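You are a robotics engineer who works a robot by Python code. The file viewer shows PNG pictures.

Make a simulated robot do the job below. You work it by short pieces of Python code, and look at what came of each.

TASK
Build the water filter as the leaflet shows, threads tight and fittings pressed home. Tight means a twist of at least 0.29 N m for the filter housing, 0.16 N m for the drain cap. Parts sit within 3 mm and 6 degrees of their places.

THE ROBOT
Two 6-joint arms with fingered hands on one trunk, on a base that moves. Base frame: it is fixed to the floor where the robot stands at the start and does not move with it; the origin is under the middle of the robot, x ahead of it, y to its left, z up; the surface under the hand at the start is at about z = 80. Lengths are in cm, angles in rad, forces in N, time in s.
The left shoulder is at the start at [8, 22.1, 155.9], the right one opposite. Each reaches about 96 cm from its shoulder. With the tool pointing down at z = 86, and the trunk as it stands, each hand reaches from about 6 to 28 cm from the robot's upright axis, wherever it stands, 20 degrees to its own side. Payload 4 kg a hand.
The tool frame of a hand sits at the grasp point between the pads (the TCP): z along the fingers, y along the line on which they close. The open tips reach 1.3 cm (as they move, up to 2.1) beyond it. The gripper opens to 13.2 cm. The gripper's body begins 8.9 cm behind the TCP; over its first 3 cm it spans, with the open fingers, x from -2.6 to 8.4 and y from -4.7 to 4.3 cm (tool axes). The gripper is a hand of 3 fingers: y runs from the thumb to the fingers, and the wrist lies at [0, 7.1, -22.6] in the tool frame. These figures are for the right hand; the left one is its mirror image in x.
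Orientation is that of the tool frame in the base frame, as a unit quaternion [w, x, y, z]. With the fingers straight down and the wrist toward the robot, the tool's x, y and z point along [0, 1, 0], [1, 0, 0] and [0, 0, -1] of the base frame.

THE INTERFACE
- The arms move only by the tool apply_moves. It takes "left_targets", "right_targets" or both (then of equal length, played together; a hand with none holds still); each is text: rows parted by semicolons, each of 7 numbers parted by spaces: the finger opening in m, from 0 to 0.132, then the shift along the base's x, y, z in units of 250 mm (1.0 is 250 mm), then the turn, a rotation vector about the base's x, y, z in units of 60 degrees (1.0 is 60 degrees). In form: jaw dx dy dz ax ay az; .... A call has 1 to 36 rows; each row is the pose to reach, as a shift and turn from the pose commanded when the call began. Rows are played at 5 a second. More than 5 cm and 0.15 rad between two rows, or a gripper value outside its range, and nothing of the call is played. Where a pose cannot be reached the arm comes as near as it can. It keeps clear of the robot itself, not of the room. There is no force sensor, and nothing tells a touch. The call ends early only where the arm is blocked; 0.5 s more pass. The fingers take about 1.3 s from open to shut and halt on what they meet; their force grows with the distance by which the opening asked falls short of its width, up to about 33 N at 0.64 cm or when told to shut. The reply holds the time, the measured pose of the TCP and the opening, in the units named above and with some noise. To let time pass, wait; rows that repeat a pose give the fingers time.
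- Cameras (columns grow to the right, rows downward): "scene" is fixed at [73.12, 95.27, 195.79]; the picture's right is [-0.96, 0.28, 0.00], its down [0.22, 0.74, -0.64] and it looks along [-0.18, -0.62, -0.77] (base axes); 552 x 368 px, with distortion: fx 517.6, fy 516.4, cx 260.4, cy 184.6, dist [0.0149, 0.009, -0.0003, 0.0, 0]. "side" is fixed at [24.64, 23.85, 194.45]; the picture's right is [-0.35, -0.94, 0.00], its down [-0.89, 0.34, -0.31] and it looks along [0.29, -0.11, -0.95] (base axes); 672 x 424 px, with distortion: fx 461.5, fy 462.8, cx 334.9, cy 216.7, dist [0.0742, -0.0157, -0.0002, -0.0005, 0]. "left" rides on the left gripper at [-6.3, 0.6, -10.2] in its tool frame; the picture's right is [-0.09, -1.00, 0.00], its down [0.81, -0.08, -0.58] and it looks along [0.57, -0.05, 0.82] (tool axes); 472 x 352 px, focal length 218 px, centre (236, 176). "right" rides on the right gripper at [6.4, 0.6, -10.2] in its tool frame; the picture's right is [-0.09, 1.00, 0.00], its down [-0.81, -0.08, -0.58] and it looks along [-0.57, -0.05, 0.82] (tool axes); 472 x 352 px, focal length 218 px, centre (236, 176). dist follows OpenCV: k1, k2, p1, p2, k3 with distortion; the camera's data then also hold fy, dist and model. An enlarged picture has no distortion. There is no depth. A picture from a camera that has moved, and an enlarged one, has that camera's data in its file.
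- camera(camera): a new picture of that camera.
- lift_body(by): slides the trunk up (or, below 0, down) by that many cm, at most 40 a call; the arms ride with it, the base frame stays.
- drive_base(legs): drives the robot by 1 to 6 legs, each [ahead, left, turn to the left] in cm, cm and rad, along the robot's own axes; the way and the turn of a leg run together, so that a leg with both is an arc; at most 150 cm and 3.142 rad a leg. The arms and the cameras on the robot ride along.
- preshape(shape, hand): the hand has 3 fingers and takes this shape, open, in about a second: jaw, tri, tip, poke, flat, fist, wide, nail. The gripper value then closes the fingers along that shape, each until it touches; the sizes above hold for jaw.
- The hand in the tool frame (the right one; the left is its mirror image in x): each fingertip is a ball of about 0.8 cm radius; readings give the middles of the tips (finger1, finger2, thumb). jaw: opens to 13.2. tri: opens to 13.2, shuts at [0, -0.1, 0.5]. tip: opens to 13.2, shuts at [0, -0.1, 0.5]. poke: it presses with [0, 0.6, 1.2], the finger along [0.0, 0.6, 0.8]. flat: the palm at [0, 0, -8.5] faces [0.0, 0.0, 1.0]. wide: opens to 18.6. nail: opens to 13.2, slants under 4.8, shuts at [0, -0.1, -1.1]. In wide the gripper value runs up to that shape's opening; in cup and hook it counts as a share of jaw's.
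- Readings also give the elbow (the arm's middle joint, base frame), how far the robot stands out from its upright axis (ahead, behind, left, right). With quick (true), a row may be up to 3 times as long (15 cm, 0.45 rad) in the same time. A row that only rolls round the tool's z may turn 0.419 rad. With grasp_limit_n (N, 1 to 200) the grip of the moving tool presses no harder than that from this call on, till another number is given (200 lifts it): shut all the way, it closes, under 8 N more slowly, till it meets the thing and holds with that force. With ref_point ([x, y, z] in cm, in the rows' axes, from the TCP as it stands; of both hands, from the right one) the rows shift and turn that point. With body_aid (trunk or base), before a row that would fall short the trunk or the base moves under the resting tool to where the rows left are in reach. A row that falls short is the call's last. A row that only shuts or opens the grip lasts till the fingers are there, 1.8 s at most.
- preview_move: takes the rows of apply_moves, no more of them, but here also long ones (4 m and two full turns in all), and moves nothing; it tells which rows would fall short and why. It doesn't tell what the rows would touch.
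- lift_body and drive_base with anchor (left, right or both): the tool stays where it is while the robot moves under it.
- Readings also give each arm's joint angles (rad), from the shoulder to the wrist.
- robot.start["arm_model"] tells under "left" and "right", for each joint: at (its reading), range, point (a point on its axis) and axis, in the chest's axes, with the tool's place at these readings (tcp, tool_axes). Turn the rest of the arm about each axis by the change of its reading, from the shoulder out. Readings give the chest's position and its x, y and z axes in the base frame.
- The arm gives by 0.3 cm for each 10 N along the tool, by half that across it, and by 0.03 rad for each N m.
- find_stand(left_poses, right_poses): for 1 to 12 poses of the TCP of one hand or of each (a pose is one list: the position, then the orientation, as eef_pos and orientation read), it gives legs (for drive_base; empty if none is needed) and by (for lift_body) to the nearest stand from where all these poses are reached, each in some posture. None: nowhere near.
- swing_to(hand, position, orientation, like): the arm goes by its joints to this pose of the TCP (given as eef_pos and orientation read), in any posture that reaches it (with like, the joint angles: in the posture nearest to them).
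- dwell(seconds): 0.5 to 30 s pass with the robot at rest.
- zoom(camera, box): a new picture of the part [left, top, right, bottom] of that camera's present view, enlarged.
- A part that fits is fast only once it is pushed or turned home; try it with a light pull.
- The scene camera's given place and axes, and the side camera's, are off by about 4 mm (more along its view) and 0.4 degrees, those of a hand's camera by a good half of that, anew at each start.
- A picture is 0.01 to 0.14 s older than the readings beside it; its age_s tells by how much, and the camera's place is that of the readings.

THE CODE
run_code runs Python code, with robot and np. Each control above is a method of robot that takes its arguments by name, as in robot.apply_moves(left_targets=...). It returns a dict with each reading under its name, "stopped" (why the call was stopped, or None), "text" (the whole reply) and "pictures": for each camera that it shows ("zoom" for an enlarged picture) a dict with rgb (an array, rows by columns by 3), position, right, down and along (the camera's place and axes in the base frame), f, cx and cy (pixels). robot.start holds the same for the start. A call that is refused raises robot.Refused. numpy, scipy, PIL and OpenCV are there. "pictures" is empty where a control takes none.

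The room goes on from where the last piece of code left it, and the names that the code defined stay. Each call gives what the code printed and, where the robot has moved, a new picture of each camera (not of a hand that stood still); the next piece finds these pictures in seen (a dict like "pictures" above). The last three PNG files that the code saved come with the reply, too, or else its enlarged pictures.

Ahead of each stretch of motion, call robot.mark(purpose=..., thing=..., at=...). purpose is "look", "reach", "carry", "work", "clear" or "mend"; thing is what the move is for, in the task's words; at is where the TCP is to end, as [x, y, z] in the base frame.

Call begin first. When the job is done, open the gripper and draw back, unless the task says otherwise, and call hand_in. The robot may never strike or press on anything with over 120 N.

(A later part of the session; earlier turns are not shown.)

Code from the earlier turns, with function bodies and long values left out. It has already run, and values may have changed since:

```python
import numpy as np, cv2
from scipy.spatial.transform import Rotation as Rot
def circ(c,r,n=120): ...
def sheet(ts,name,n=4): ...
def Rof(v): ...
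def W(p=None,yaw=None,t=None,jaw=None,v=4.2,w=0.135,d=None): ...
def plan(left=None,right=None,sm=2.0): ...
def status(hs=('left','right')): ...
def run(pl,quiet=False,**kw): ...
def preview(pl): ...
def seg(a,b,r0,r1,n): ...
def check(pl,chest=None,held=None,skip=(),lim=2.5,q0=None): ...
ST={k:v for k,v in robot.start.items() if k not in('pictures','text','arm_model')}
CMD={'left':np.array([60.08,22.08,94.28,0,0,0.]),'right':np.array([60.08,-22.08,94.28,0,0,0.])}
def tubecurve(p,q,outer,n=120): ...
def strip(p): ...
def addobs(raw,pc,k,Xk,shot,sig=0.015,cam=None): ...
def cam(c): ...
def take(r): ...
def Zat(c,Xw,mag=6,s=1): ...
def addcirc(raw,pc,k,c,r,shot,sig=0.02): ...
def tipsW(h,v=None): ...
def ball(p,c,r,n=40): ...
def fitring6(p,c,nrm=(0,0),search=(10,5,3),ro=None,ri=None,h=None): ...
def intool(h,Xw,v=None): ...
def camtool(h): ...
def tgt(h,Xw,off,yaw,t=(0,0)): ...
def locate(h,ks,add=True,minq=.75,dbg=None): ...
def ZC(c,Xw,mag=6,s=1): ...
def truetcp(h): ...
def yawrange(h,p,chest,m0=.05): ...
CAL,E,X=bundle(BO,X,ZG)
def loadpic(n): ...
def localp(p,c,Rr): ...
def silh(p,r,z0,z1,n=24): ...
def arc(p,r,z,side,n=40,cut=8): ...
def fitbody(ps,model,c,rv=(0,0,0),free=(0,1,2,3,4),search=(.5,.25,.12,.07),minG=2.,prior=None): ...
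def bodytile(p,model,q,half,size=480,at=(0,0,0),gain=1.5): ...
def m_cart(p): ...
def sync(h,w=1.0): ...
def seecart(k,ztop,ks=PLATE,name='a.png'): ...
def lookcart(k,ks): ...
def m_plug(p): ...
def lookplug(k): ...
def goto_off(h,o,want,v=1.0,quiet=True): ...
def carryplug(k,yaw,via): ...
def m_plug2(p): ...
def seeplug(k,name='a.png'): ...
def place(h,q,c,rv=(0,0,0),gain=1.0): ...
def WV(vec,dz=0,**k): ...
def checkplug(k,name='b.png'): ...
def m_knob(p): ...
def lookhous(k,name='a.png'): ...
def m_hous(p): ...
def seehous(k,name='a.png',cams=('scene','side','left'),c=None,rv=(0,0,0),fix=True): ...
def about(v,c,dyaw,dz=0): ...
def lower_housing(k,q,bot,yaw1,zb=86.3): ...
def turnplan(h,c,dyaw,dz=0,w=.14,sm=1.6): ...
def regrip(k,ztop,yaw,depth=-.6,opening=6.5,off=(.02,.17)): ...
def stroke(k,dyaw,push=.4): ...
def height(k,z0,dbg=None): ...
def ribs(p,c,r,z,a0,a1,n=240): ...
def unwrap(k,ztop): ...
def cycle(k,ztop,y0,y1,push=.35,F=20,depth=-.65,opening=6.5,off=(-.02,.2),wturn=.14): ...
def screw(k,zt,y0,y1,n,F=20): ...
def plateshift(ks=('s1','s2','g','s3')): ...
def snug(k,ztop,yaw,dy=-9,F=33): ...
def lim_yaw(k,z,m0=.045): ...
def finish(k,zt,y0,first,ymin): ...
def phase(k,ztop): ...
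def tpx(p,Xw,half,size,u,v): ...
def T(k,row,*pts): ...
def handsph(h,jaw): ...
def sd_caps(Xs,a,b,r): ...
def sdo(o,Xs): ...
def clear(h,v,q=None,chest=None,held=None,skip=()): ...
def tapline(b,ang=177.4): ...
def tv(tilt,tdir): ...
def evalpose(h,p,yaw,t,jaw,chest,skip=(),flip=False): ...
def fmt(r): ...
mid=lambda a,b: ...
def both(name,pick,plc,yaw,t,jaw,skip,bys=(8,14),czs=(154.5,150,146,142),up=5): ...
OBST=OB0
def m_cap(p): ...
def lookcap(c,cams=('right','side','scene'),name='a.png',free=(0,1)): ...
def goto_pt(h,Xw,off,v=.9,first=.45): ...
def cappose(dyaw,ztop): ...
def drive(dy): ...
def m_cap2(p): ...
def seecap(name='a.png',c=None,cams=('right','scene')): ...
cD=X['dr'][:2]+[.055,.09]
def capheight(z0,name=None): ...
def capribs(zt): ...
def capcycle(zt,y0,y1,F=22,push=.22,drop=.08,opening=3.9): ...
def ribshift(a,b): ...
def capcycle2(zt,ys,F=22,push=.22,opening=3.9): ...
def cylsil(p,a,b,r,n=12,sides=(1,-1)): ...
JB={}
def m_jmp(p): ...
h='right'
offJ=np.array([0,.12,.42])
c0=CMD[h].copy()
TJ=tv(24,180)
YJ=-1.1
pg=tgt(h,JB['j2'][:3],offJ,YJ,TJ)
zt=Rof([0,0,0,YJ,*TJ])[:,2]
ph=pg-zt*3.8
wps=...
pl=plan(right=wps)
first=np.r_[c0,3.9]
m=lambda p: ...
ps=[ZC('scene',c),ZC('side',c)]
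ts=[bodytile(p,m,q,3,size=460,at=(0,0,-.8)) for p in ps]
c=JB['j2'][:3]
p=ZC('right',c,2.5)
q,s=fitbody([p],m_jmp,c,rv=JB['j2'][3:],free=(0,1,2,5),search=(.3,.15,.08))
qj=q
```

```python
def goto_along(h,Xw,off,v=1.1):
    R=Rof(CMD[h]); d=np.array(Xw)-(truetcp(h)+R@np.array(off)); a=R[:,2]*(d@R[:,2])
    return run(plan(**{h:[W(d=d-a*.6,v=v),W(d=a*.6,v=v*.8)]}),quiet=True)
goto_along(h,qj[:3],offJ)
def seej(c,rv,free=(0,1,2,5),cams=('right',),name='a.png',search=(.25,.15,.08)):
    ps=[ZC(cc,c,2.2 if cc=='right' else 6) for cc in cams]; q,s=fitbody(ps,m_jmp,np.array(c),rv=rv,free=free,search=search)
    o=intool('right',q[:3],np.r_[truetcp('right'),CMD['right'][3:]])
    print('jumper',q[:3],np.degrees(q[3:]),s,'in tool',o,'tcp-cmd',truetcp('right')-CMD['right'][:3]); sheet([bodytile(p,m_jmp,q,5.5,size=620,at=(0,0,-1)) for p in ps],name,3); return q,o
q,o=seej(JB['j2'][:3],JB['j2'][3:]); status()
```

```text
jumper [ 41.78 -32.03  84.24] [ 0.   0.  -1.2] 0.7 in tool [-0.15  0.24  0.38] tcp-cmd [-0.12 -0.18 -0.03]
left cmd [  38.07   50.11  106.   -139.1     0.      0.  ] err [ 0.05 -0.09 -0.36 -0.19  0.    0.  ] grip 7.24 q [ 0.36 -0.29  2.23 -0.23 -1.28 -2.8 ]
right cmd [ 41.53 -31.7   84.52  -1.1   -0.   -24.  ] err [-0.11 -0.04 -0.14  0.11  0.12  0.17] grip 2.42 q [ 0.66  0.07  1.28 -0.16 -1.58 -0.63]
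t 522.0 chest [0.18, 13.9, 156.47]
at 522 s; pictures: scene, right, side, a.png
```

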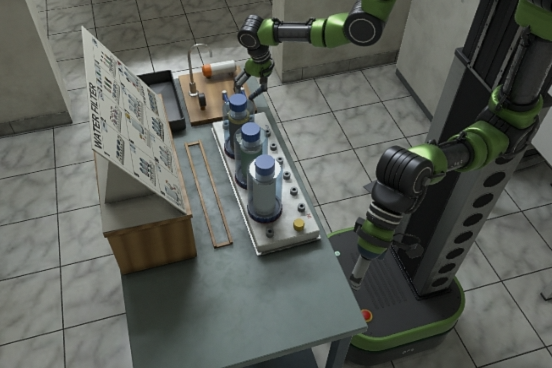

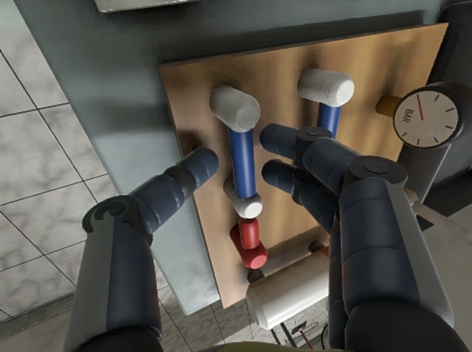

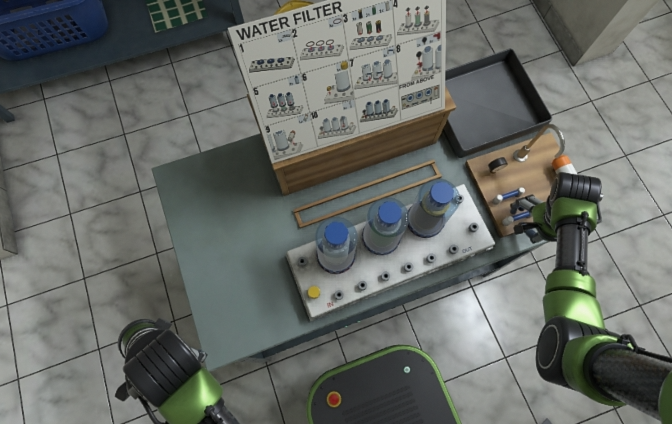

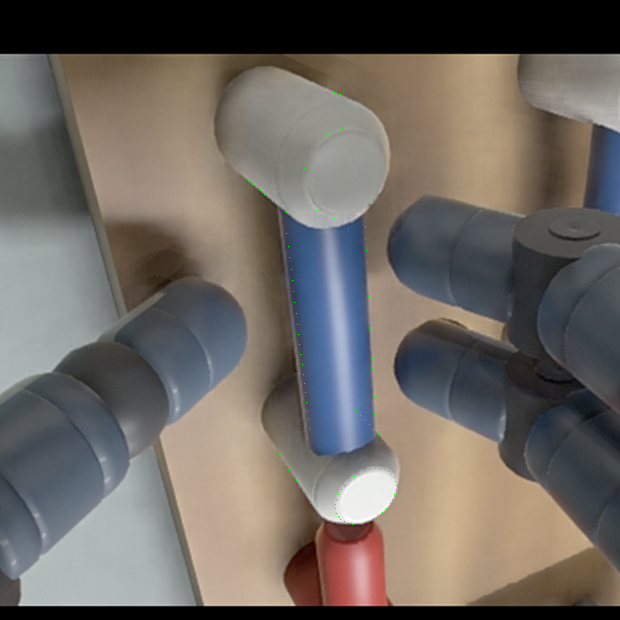

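```python
d=Rof(CMD[h])@np.array([-.1,.14,-.03]); v=CMD[h].copy(); v[:3]+=d
run({h:np.array([np.r_[v,2.4],np.r_[v,0]])},quiet=True,grasp_limit_n=28)
q,o=seej(JB['j2'][:3],JB['j2'][3:],free=(0,1,2,3,4,5)); status(); print(ST['right_fingertips'])
```

```text
jumper [ 41.57 -31.93  84.5 ] [ 1.18 -5.2  -0.97] 0.63 in tool [-0.04  0.07  0.21] tcp-cmd [-0.22 -0.09  0.06]
left cmd [  38.07   50.11  106.   -139.1     0.      0.  ] err [ 0.04 -0.1  -0.35 -0.19  0.    0.  ] grip 7.24 q [ 0.36 -0.29  2.23 -0.23 -1.28 -2.8 ]
right cmd [ 41.65 -31.8   84.6   -1.1   -0.   -24.  ] err [-0.11 -0.06  0.02  0.11  0.12  0.17] grip 1.03 q [ 0.66  0.07  1.28 -0.16 -1.58 -0.63]
t 523.3 chest [0.16, 13.89, 156.47]
[[1.2, 1.17, 0.57], [-1.23, 1.16, 0.56], [0.06, -1.27, 0.24]]
at 523 s; pictures: scene, right, side, a.png
```

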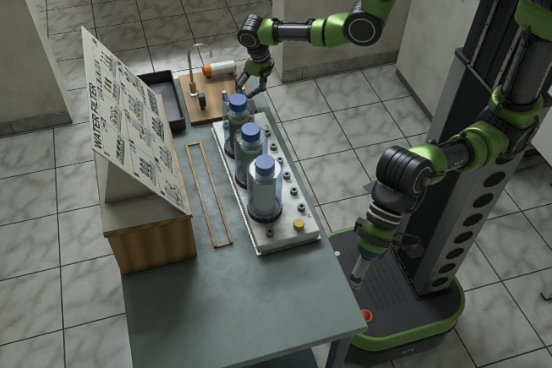

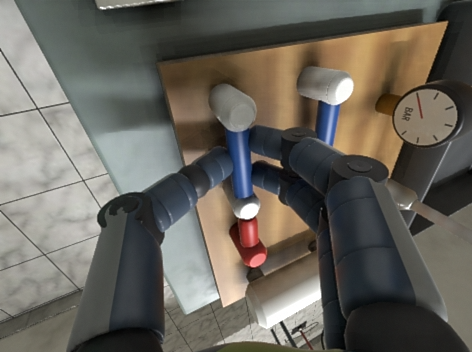

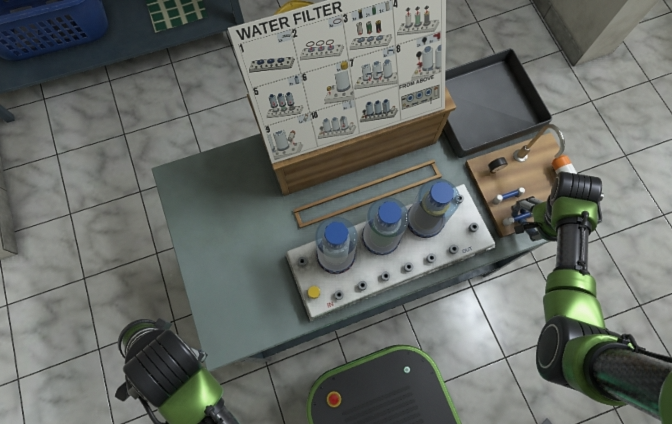

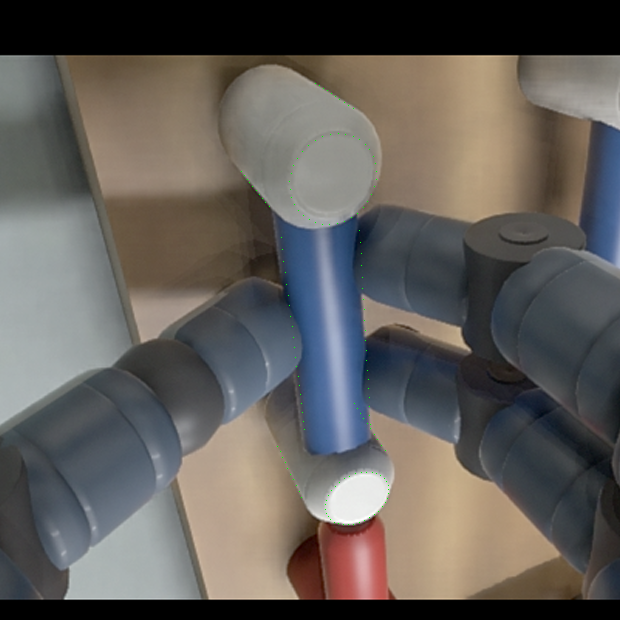

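```python
robot.mark(purpose='carry',thing='jumper link',at=list(np.round(tgt(h,mid('s4','s5')+[0,0,2.2],offJ,1.2,TJ),1)))
qq=q.copy(); qq[:3]-=truetcp(h)-CMD[h][:3]
v1=place(h,qq,qq[:3]+[.1,0,.8],(0,0,-.019),gain=.6)
run(plan(right=[WV(v1,v=.7),WV(v1,1.5,v=1.0),WV(v1,4.5,v=2)]),quiet=True); status()
c=truetcp(h)+Rof(CMD[h])@o
q,o=seej(c,(0,-.03,-.019),free=(0,1,2,3,4,5),cams=('right','scene','side')); print(ST['right_fingertips'])
```

```text
left cmd [  38.07   50.11  106.   -139.1     0.      0.  ] err [ 0.05 -0.08 -0.36 -0.19  0.    0.  ] grip 7.24 q [ 0.36 -0.29  2.23 -0.23 -1.28 -2.8 ]
right cmd [ 41.76 -31.8   89.91  -1.03  -0.67 -20.88] err [ 0.01  0.21 -0.08 -0.21  0.04  0.27] grip 1.03 q [ 0.63  0.06  1.45 -0.2  -1.79 -0.62]
t 525.2 chest [0.18, 13.91, 156.47]
jumper [ 41.94 -31.88  89.59] [-0.01 -3.67 -1.73] 0.51 in tool [-0.11 -0.05  0.31] tcp-cmd [ 0.12  0.02 -0.01]
[[1.23, 1.18, 0.34], [-1.21, 1.13, 0.53], [0.06, -1.27, 0.24]]
at 525 s; pictures: scene, right, side, a.png
```

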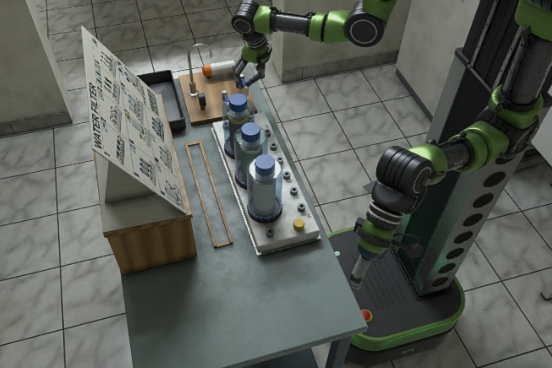

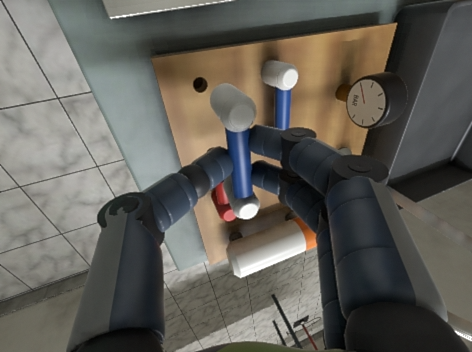

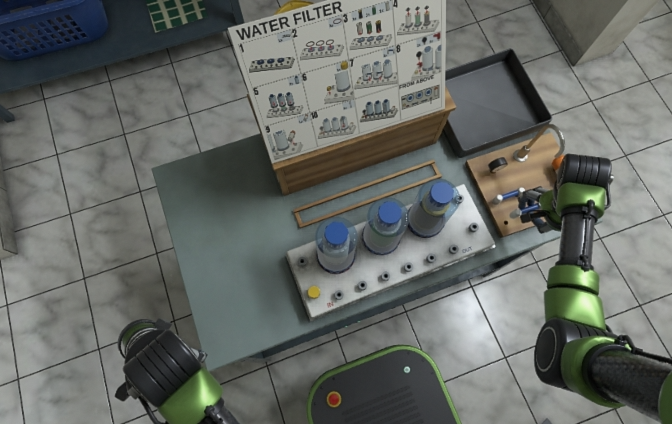

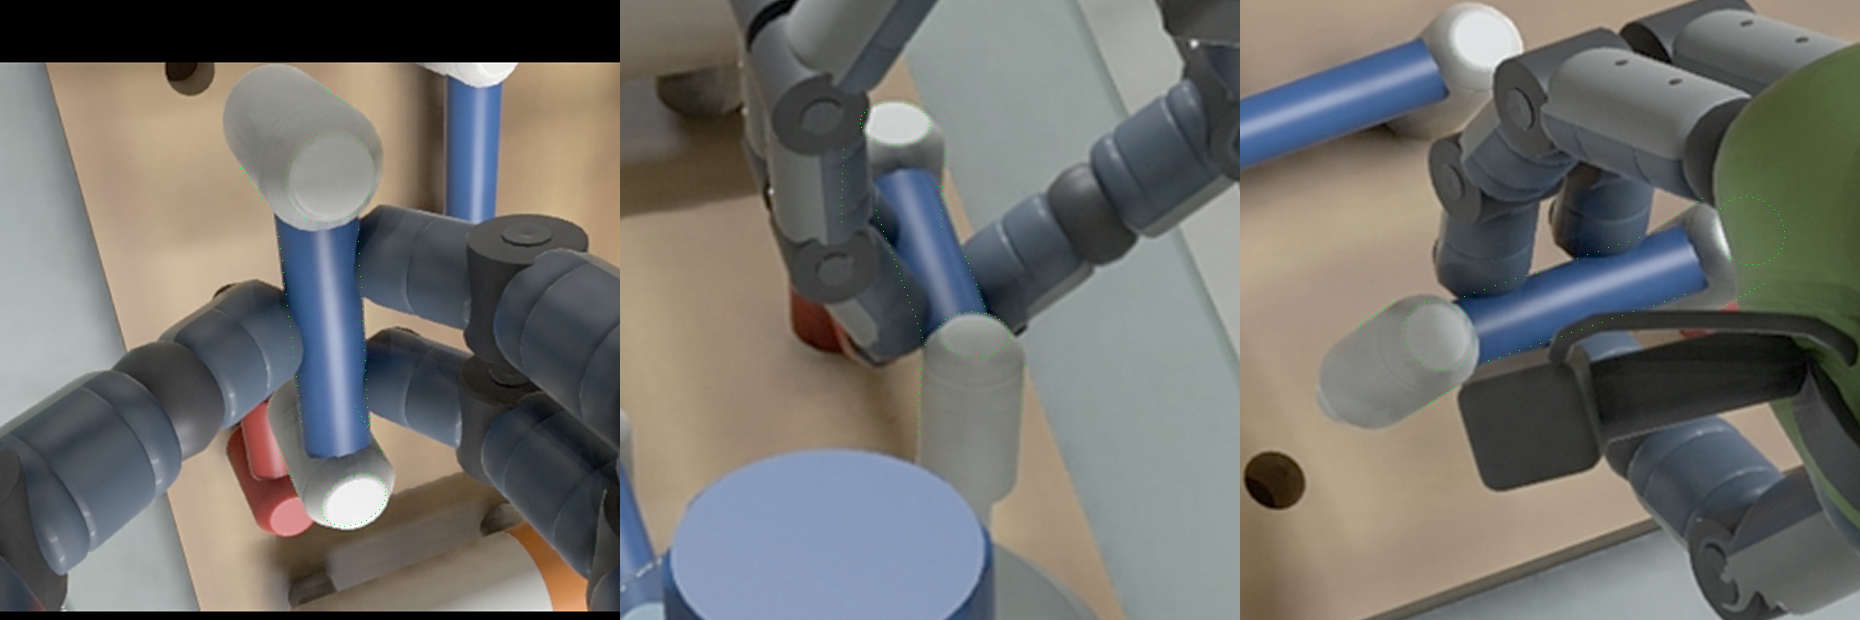

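```python
OBST.pop('j2',None)
PY=np.arctan2(X['s5'][0]-X['s2'][0],X['s2'][1]-X['s5'][1]); print(np.degrees(PY))
def heldsph(q,pts,r):
    Pw=Rot.from_rotvec(q[3:]).apply(np.array(pts,float))+q[:3]; return np.c_[(Pw-truetcp('right'))@Rof(CMD['right']),np.full(len(Pw),1)*r]
jp=[[0,s,z] for s in(-3,3) for z in(0,-1.4,-2.9)]; HJ=heldsph(q,jp,np.array([.9,.9,.5]*2))
qq=q.copy(); qq[:3]-=truetcp(h)-CMD[h][:3]
cS=mid('s4','s5')+[0,0,2.19]; vh=place(h,qq,cS+[0,0,2.2],(0,0,PY)); print(vh)
wps=[W([39.5,-26,91.2],0,tv(23,180),v=3.5),W([37.6,-13,91.3],1,tv(23,180)),W(vh[:3]+[-.8,-1.2,.6],vh[3],vh[4:6]+[0,-2],v=3),WV(vh,v=1.5)]
pl=plan(right=wps); check(pl,held={'right':HJ} if 0 else HJ); preview(pl)
```

```text
1.1299927240387475
[ 39.55  -3.71  90.26   1.84   0.26 -17.22]
right rows 11 ikerr 0.00 margin 0.07 (row 10 joint 4) maxdq 0.13 qend [-0.14 -0.15  1.68  0.04 -1.93  0.12] {'s4': (0.9, 10, 43), 's5': (0.9, 10, 40), 's6': (2.0, 6, 40), 'valve': (2.2, 0, 40)}
arm-arm 26.4
every row is in reach
right fingertips at the last pose, as now bent (base frame): [[40.8, -2.5, 90.2], [40.8, -4.9, 90.1], [38.5, -3.8, 89.6]]
at 525 s; pictures: scene, side
```

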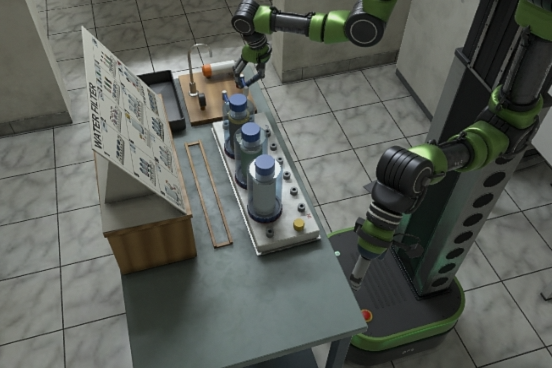

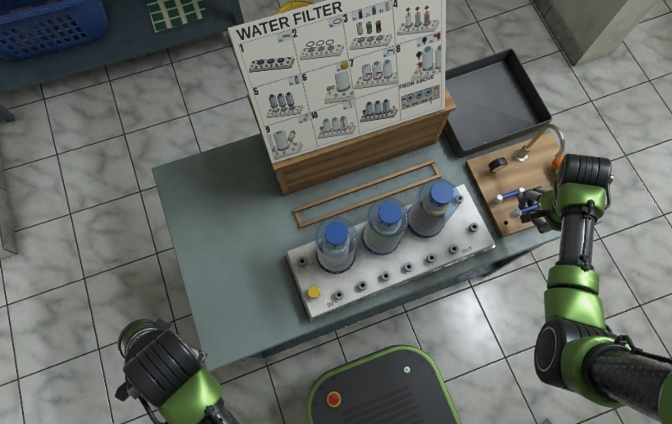

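```python
run(pl)
print(locate('right',['s3','s4','s5','s6','rf'],add=False))
c=truetcp(h)+Rof(CMD[h])@o
q,o=seej(c,(0,0,PY),free=(0,1,2,3,4,5),cams=('right','scene','side')); print(q[:3]-cS)
```

```text
right cmd [ 39.55  -3.71  90.26   1.84   0.26 -17.22] err [ 0.03  0.04  0.01 -0.12  0.08  0.39] grip 1.03 q [-0.14 -0.15  1.69  0.04 -1.94  0.12]
t 527.8 chest [0.16, 14.07, 156.56]
right fix on ['s6', 'rf'] shift [ 0.04 -0.13  0.01] turn [ 0.01 -0.02  0.  ] res 0.009
[ 0.05  0.11  0.07  0.   -0.    0.  ]
jumper [39.7  -3.9  89.93] [ 0.28 -2.59  0.45] 0.49 in tool [-0.13 -0.04  0.29] tcp-cmd [ 0.1  -0.06 -0.04]
[ 0.11 -0.08  2.19]
at 528 s; pictures: scene, right, side, a.png
```

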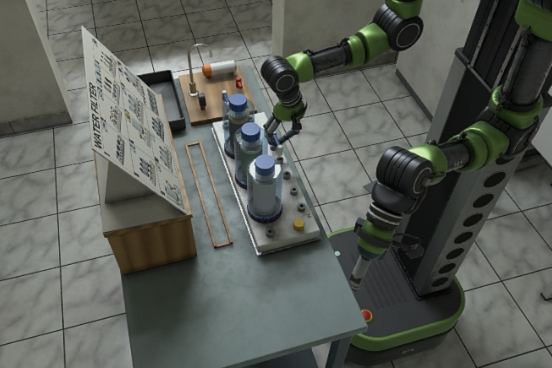

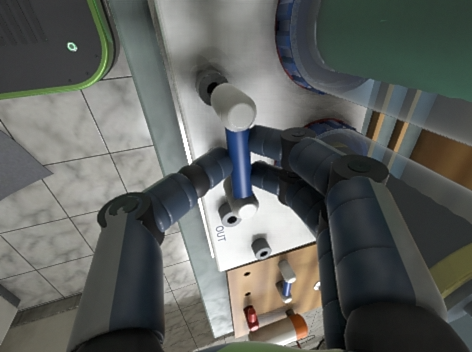

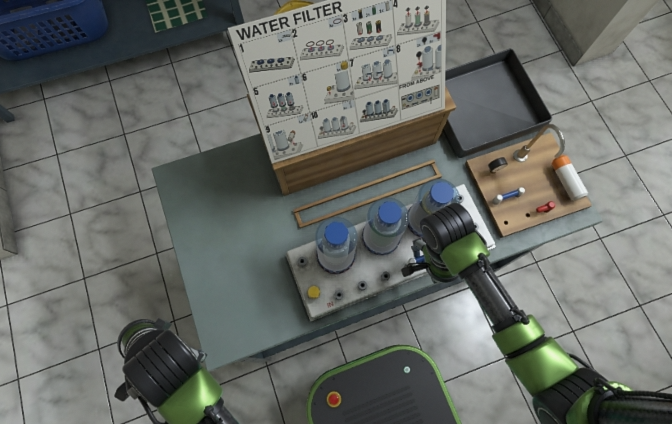

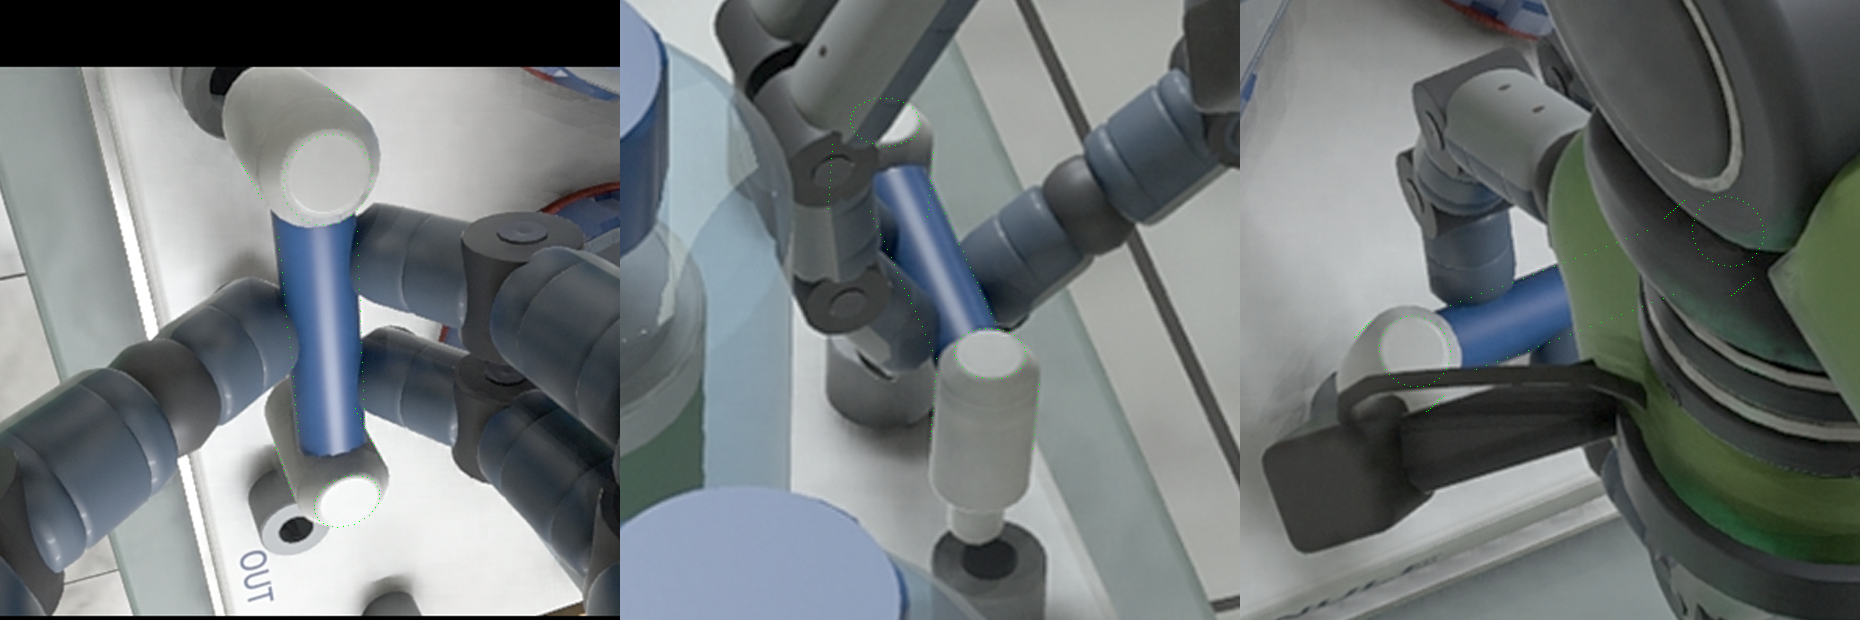

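```python
def oarc(p,c,r,side='near',n=14,cut=15):
    c=np.array(c,float); d=p['position']-c; a0=np.arctan2(d[1],d[0])+(0 if side=='near' else np.pi); a=a0+np.radians(np.linspace(-90+cut,90-cut,n))
    return c+r*np.c_[np.cos(a),np.sin(a),0*a]
SR,SL=.47,3.5
def m_jmp2(p):
    o=[]; far=np.linalg.norm(p['position'])>40; scene=far and p['position'][1]>70
    for s in(-3,3):
        o+=[circ([0,s,.83],.62,30)]+cylsil(p,[0,s,.2],[0,s,-1.75],.9,12)
    if scene: o+=cylsil(p,[0,3,-2.9],[0,3,-3.35],SR,10)+[oarc(p,[0,3,-SL],SR-.05)]
    return o+cylsil(p,[0,-1.9,0],[0,1.9,0],.58,16)
p1=ZC('scene',q[:3]+[0,3,-2]); p2=ZC('right',q[:3],2.2); p3=ZC('side',q[:3]+[0,3,-1])
q2,s=fitbody([p1,p2,p3],m_jmp2,q[:3],rv=q[3:],free=(0,1,2,3,4,5),search=(.15,.08,.05)); print(q2[:3]-cS,np.degrees(q2[3:]),s)
sheet([bodytile(p1,m_jmp2,q2,3.2,size=800,at=(0,3,-2)),bodytile(p2,m_jmp2,q2,5,size=800)],'a.png',2)
```

```text
[ 0.11 -0.07  2.2 ] [ 0.28 -1.91  0.45] 0.5
at 528 s; pictures: a.png
```

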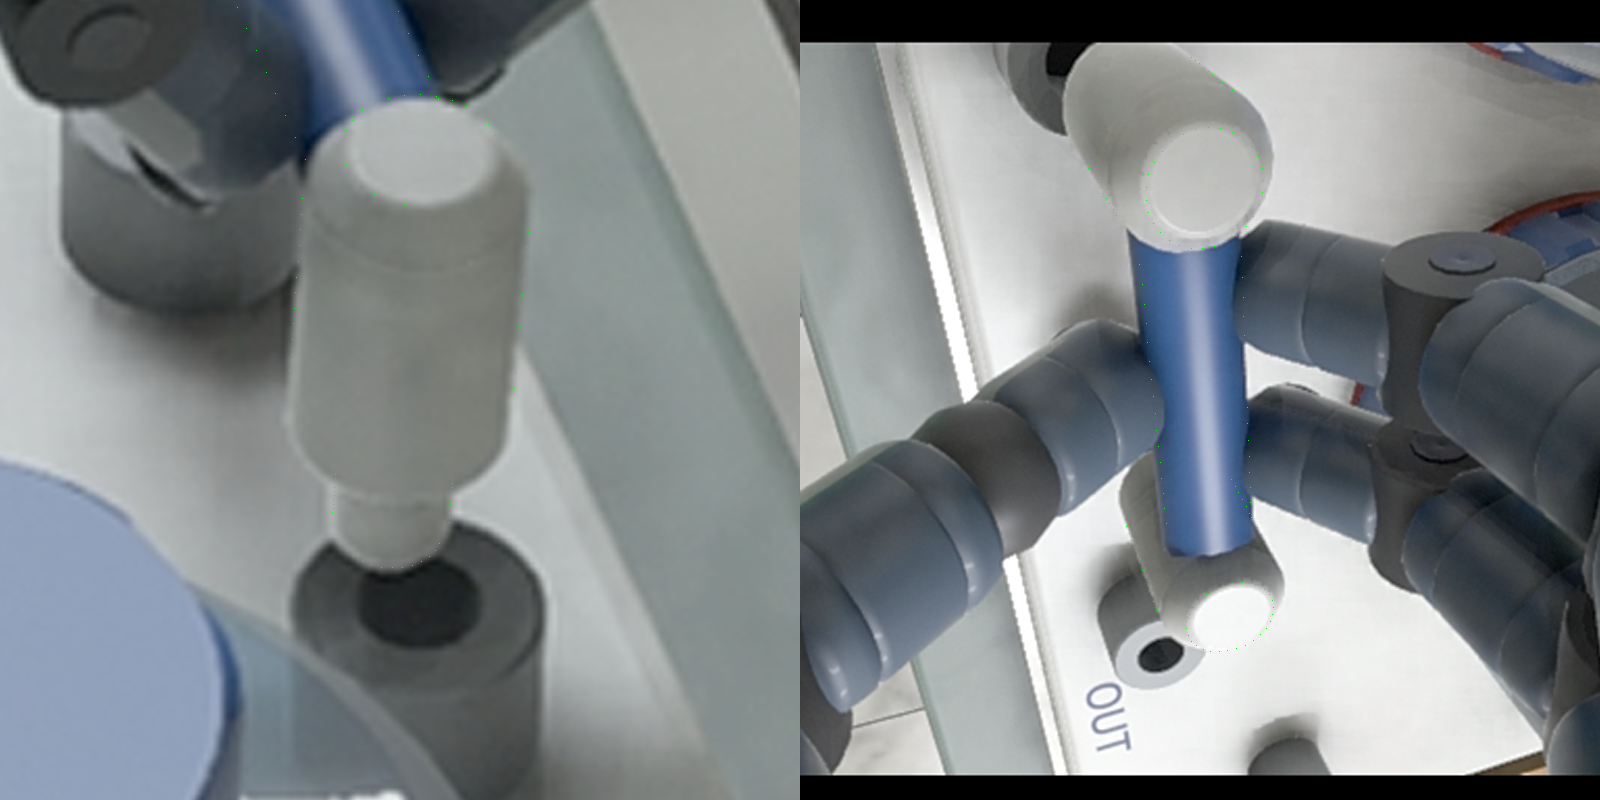

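```python
def seej2(cS,ks,name='a.png',rv=None,side=True):
    global q,o
    locate('right',ks,add=False); c=truetcp(h)+Rof(CMD[h])@o
    ps=[ZC('scene',c+[0,2,-1.5]),ZC('right',c,2.2)]+([ZC('side',c+[0,2,-1])] if side else [])
    q,s=fitbody(ps,m_jmp2,c,rv=(0,0,PY) if rv is None else rv,free=(0,1,2,3,4,5),search=(.2,.12,.08,.05)); o=intool(h,q[:3],np.r_[truetcp(h),CMD[h][3:]])
    Rq=Rot.from_rotvec(q[3:]); R0=Rot.from_rotvec([0,0,PY])
    print('centre',q[:3]-cS,'rot',np.degrees(q[3:]-[0,0,PY]),s,'ends',[q[:3]+Rq.apply([0,y,-SL])-(cS+R0.apply([0,y,-2.19])) for y in(3,-3)],'tool',o,'tcp-cmd',truetcp(h)-CMD[h][:3])
    sheet([bodytile(ps[0],m_jmp2,q,3.6,size=700,at=(0,2,-1.8)),bodytile(ps[1],m_jmp2,q,5,size=700)],name,2)
v=place(h,q2,cS+[0,0,1.58],(0,0,PY)); run(plan(right=[WV(v,.2,v=.6,w=.05),WV(v,v=.5)],sm=1))
seej2(cS,['s3','s6','rf'])
```

```text
right cmd [ 39.44  -3.63  89.64   2.56   0.16 -15.31] err [ 0.15 -0.09  0.16 -0.03  0.26  0.11] grip 1.04 q [-0.14 -0.14  1.66  0.04 -1.96  0.1 ]
t 528.7 chest [0.15, 14.07, 156.56]
right fix on ['s6', 'rf'] shift [ 0.03 -0.07 -0.03] turn [ 0.04 -0.02 -0.01] res 0.008
centre [-0.06  0.03  1.71] rot [-0.17 -1.13  0.26] 0.48 ends [array([-0.  ,  0.02,  0.39]), array([0.03, 0.02, 0.41])] tool [-0.08  0.01  0.29] tcp-cmd [ 0.01 -0.06  0.09]
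at 529 s; pictures: scene, right, side, a.png
```

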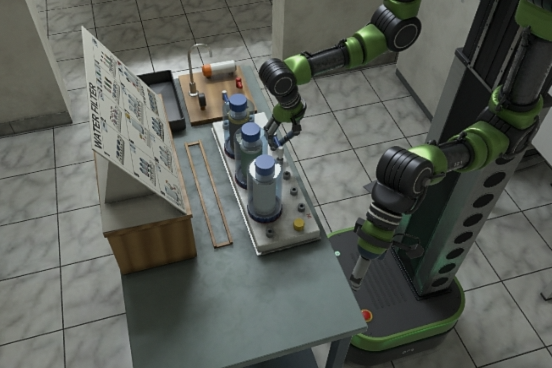

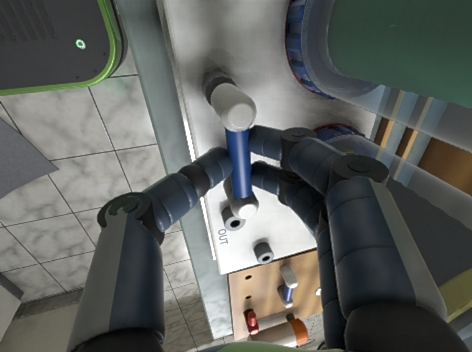

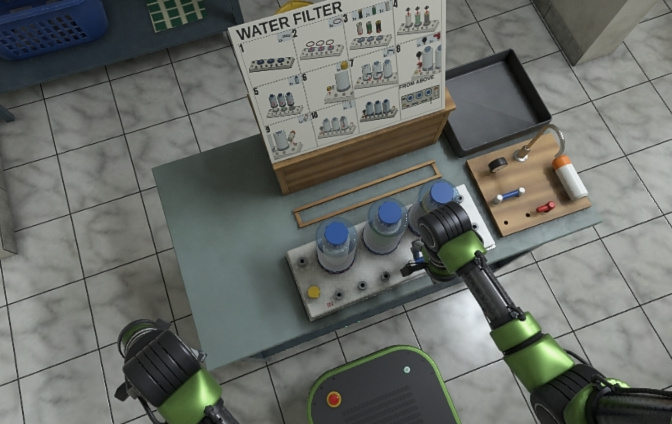

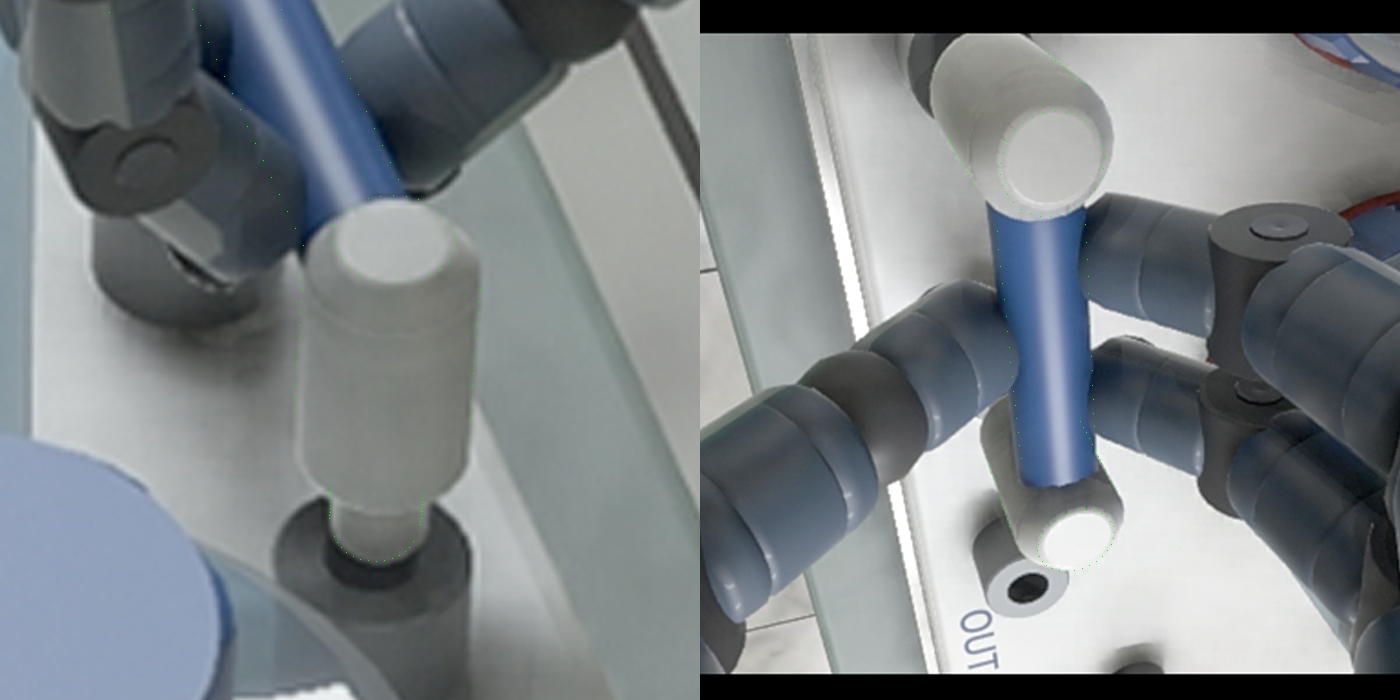

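```python
robot.mark(purpose='work',thing='jumper link',at=list(np.round(CMD[h][:3]-[0,0,1.7],1)))
run(plan(right=[W(d=[.03,-.02,-.3],v=.4),W(d=[0,0,-.65],v=.4)],sm=1))
seej2(cS,['s3','s6','rf'])
```

```text
right cmd [ 39.47  -3.65  88.69   2.56   0.16 -15.31] err [-0.01  0.12  0.15 -0.03  0.26  0.27] grip 1.07 q [-0.14 -0.13  1.63  0.04 -1.93  0.1 ]
t 529.9 chest [0.13, 14.08, 156.56]
right fix on ['s6', 'rf'] shift [-0.03  0.01 -0.03] turn [ 0.02 -0.01 -0.01] res 0.002
centre [-0.    0.02  0.79] rot [-0.14 -1.43  0.2 ] 0.46 ends [array([ 0.07,  0.02, -0.53]), array([ 0.1 ,  0.02, -0.51])] tool [-0.08 -0.03  0.27] tcp-cmd [ 0.08 -0.05  0.11]
at 530 s; pictures: scene, right, side, a.png
```

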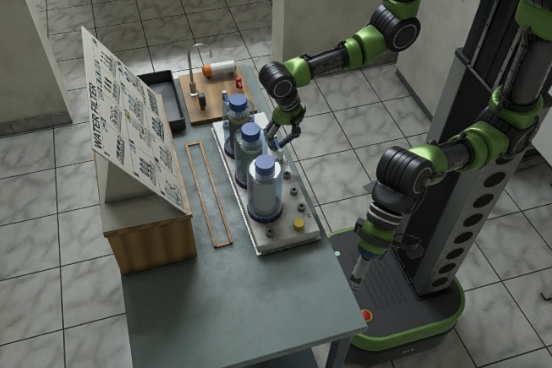

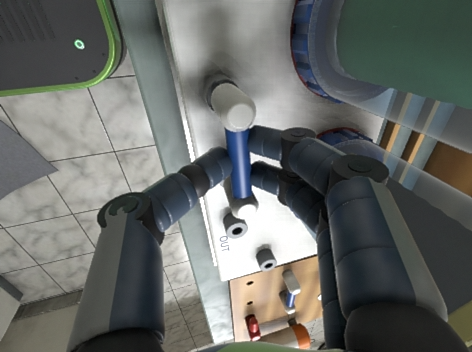

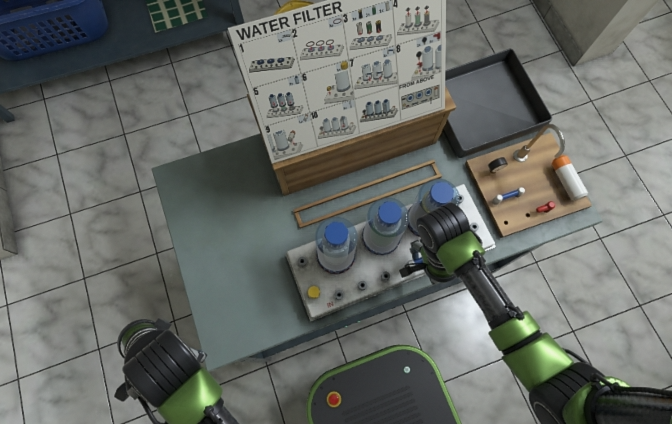

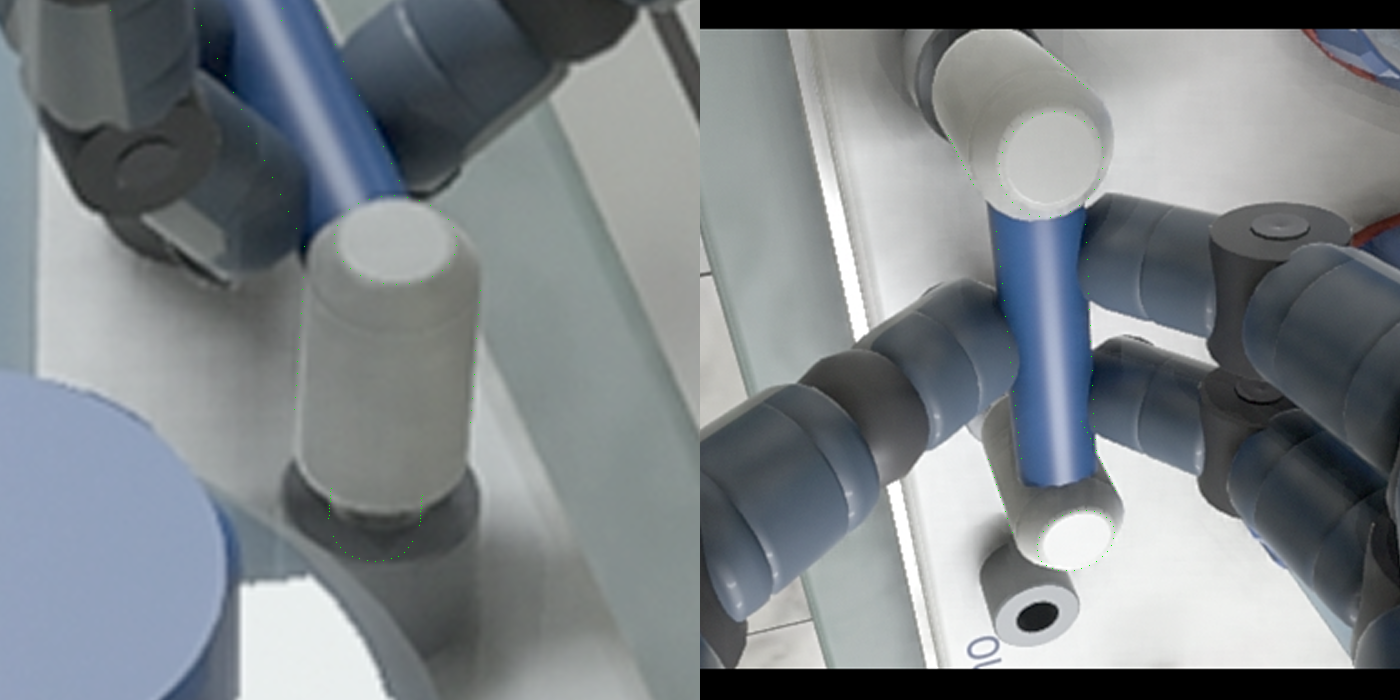

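```python
def m_jmp2(p):
    o=[]
    for s in(-3,3):
        o+=[circ([0,s,.83],.62,30)]+cylsil(p,[0,s,.2],[0,s,-1.75],.9,12)
    if STEM and np.linalg.norm(p['position'])>40 and p['position'][1]>70: o+=cylsil(p,[0,3,-2.9],[0,3,-3.35],SR,10)+[oarc(p,[0,3,-SL],SR-.05)]
    return o+cylsil(p,[0,-1.9,0],[0,1.9,0],.58,16)
STEM=False
run(plan(right=[W(d=[-.02,0,-1.3],v=.4)],sm=1))
seej2(cS,['s3','s6','rf']); print(ST['right_fingertips'])
```

```text
right cmd [ 39.45  -3.65  87.39   2.56   0.16 -15.31] err [ 0.03 -0.1   0.53 -0.03  0.18 -0.13] grip 1.13 q [-0.14 -0.13  1.6   0.04 -1.9   0.1 ]
t 531.1 chest [-0.06, 14.04, 156.31]
right fix on ['s6', 'rf'] shift [ 0.04 -0.03 -0.04] turn [ 0.03 -0.02  0.01] res 0.006
centre [ 0.   -0.05  0.06] rot [ 0.7  -0.21  0.31] 0.47 ends [array([-0.  , -0.01, -1.22]), array([ 0.03, -0.01, -1.29])] tool [-0.1   0.1   0.17] tcp-cmd [-0.   -0.12  0.54]
[[1.25, 1.27, 0.41], [-1.21, 1.13, 0.53], [0.02, -1.05, 0.23]]
at 531 s; pictures: scene, right, side, a.png
```

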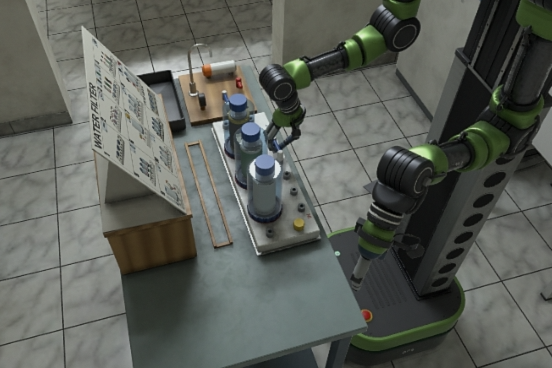

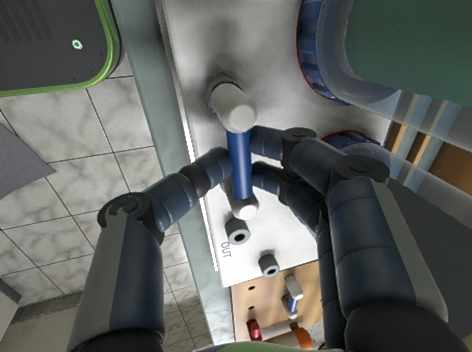

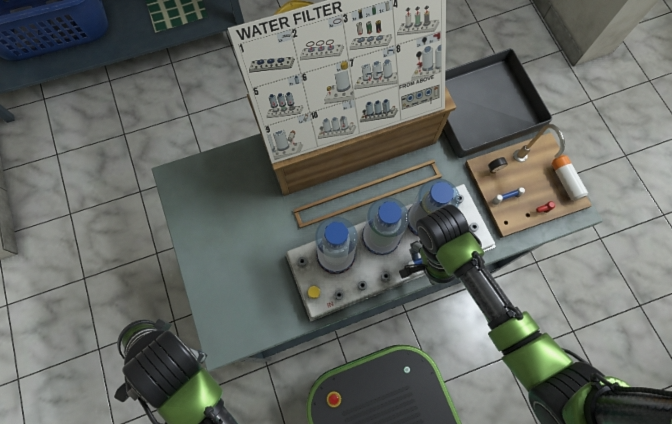

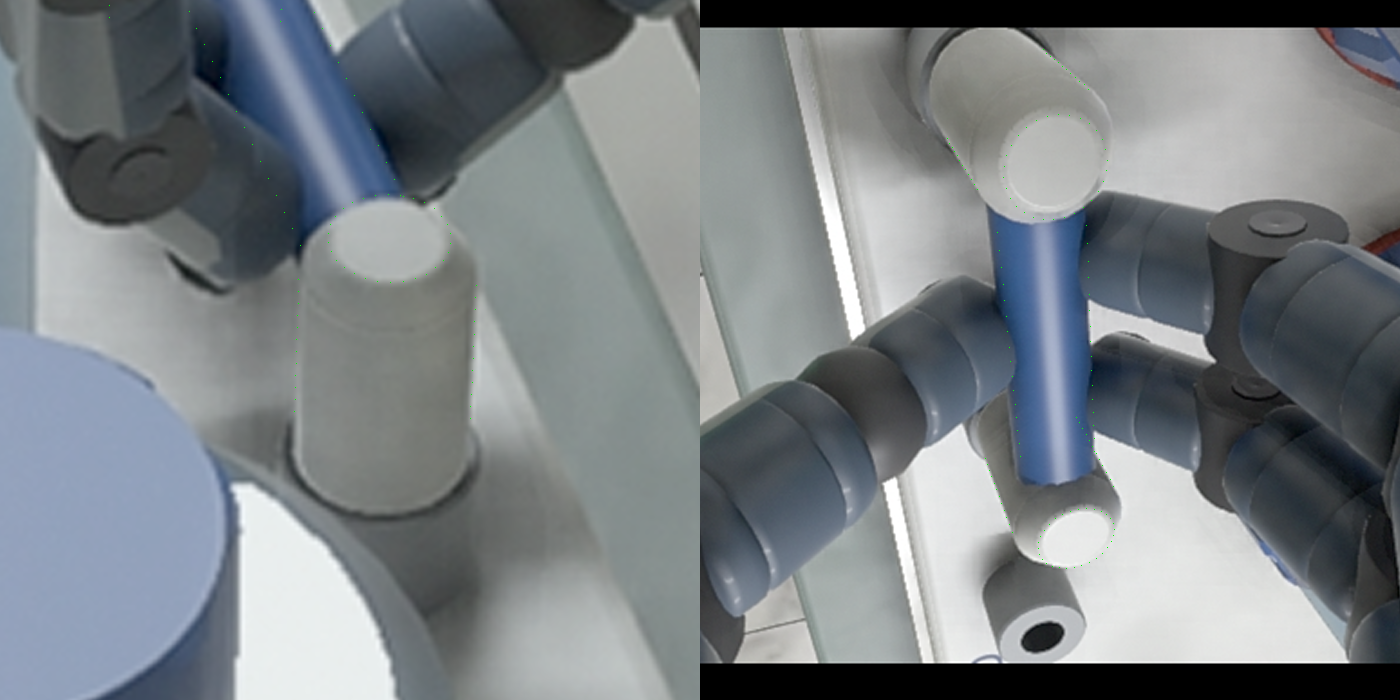

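```python
run(plan(right=[W(d=[0,0,-.42],v=.3)],sm=1))
seej2(cS,['s3','s6','rf']); print(ST['right_fingertips'])
```

```text
right cmd [ 39.45  -3.65  86.97   2.56   0.16 -15.31] err [ 0.04 -0.04  0.9  -0.03  0.18 -0.13] grip 1.24 q [-0.14 -0.13  1.59  0.04 -1.89  0.1 ]
t 532.0 chest [-0.09, 14.1, 156.54]
right fix on ['s6', 'rf'] shift [ 0.06 -0.09 -0.01] turn [ 0.03 -0.02  0.01] res 0.009
centre [-0.   -0.02  0.07] rot [ 0.59 -0.4   0.31] 0.49 ends [array([ 0.01,  0.02, -1.21]), array([ 0.04,  0.02, -1.27])] tool [-0.12  0.21  0.1 ] tcp-cmd [-0.09 -0.07  0.88]
[[1.25, 1.27, 0.41], [-1.22, 1.2, 0.52], [0.07, -1.01, 0.19]]
at 532 s; pictures: scene, side, a.png
```

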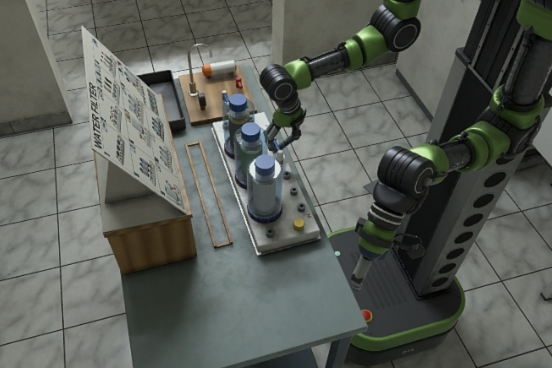

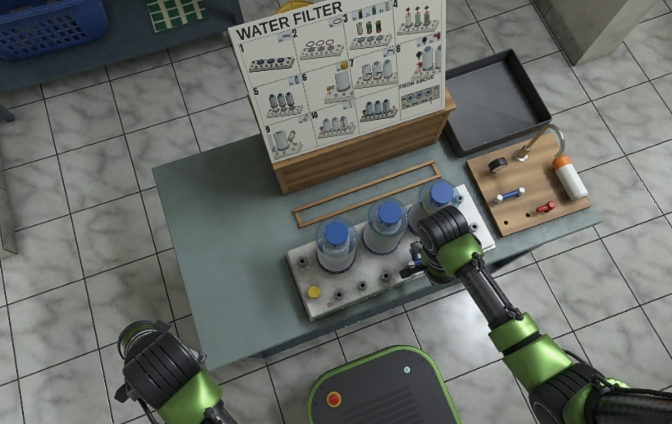

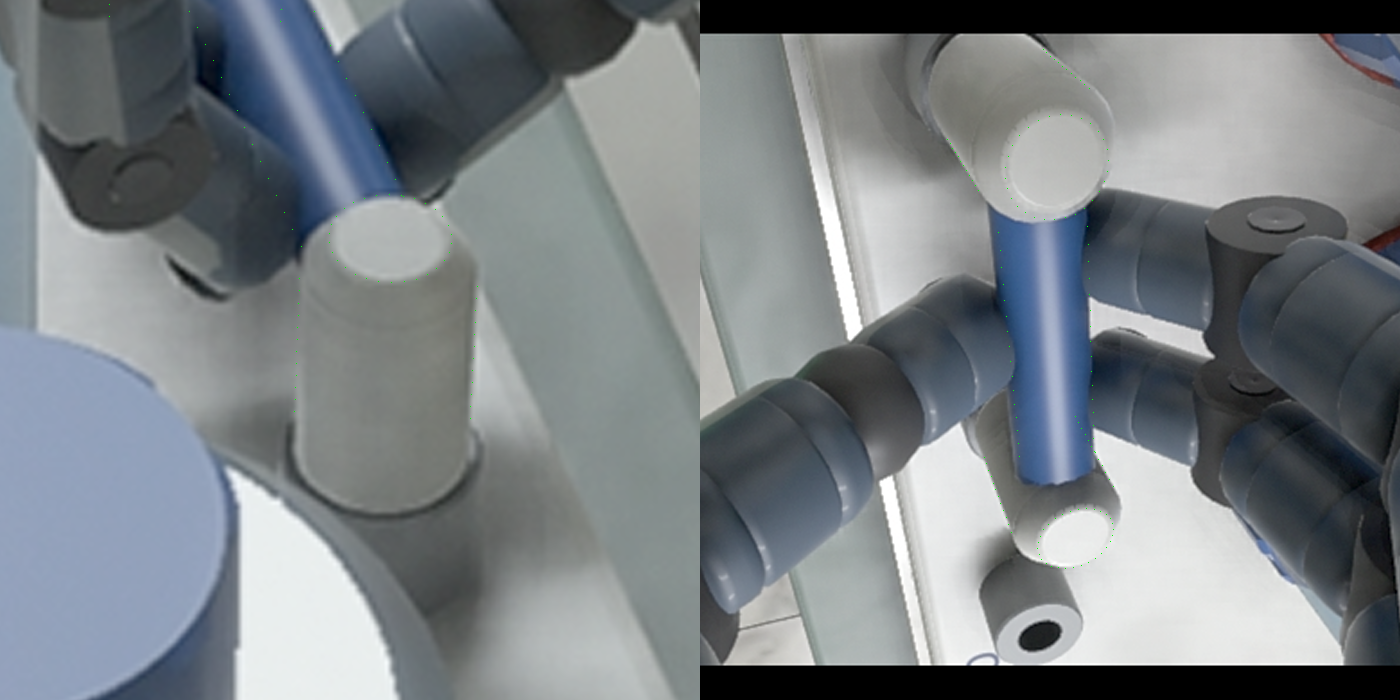

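```python
run(plan(right=[W(d=[0,0,1.25],v=.5)],sm=1))
seej2(cS,['s3','s6','rf']); print(ST['right_fingertips'])
```

```text
right cmd [ 39.45  -3.65  88.22   2.56   0.16 -15.31] err [ 0.03  0.   -0.24 -0.11  0.24  0.44] grip 1.13 q [-0.14 -0.13  1.61  0.04 -1.91  0.1 ]
t 533.0 chest [0.36, 14.1, 156.48]
right fix on ['s6', 'rf'] shift [ 0.03 -0.2   0.07] turn [ 0.01 -0.02 -0.  ] res 0.012
centre [0.01 0.02 0.11] rot [ 0.7  -0.67  0.27] 0.49 ends [array([ 0.03,  0.06, -1.17]), array([ 0.06,  0.06, -1.24])] tool [-0.11  0.09  0.26] tcp-cmd [-0.01 -0.03 -0.15]
[[1.25, 1.27, 0.41], [-1.22, 1.2, 0.52], [-0.08, -1.07, 0.22]]
at 533 s; pictures: scene, side, a.png
```

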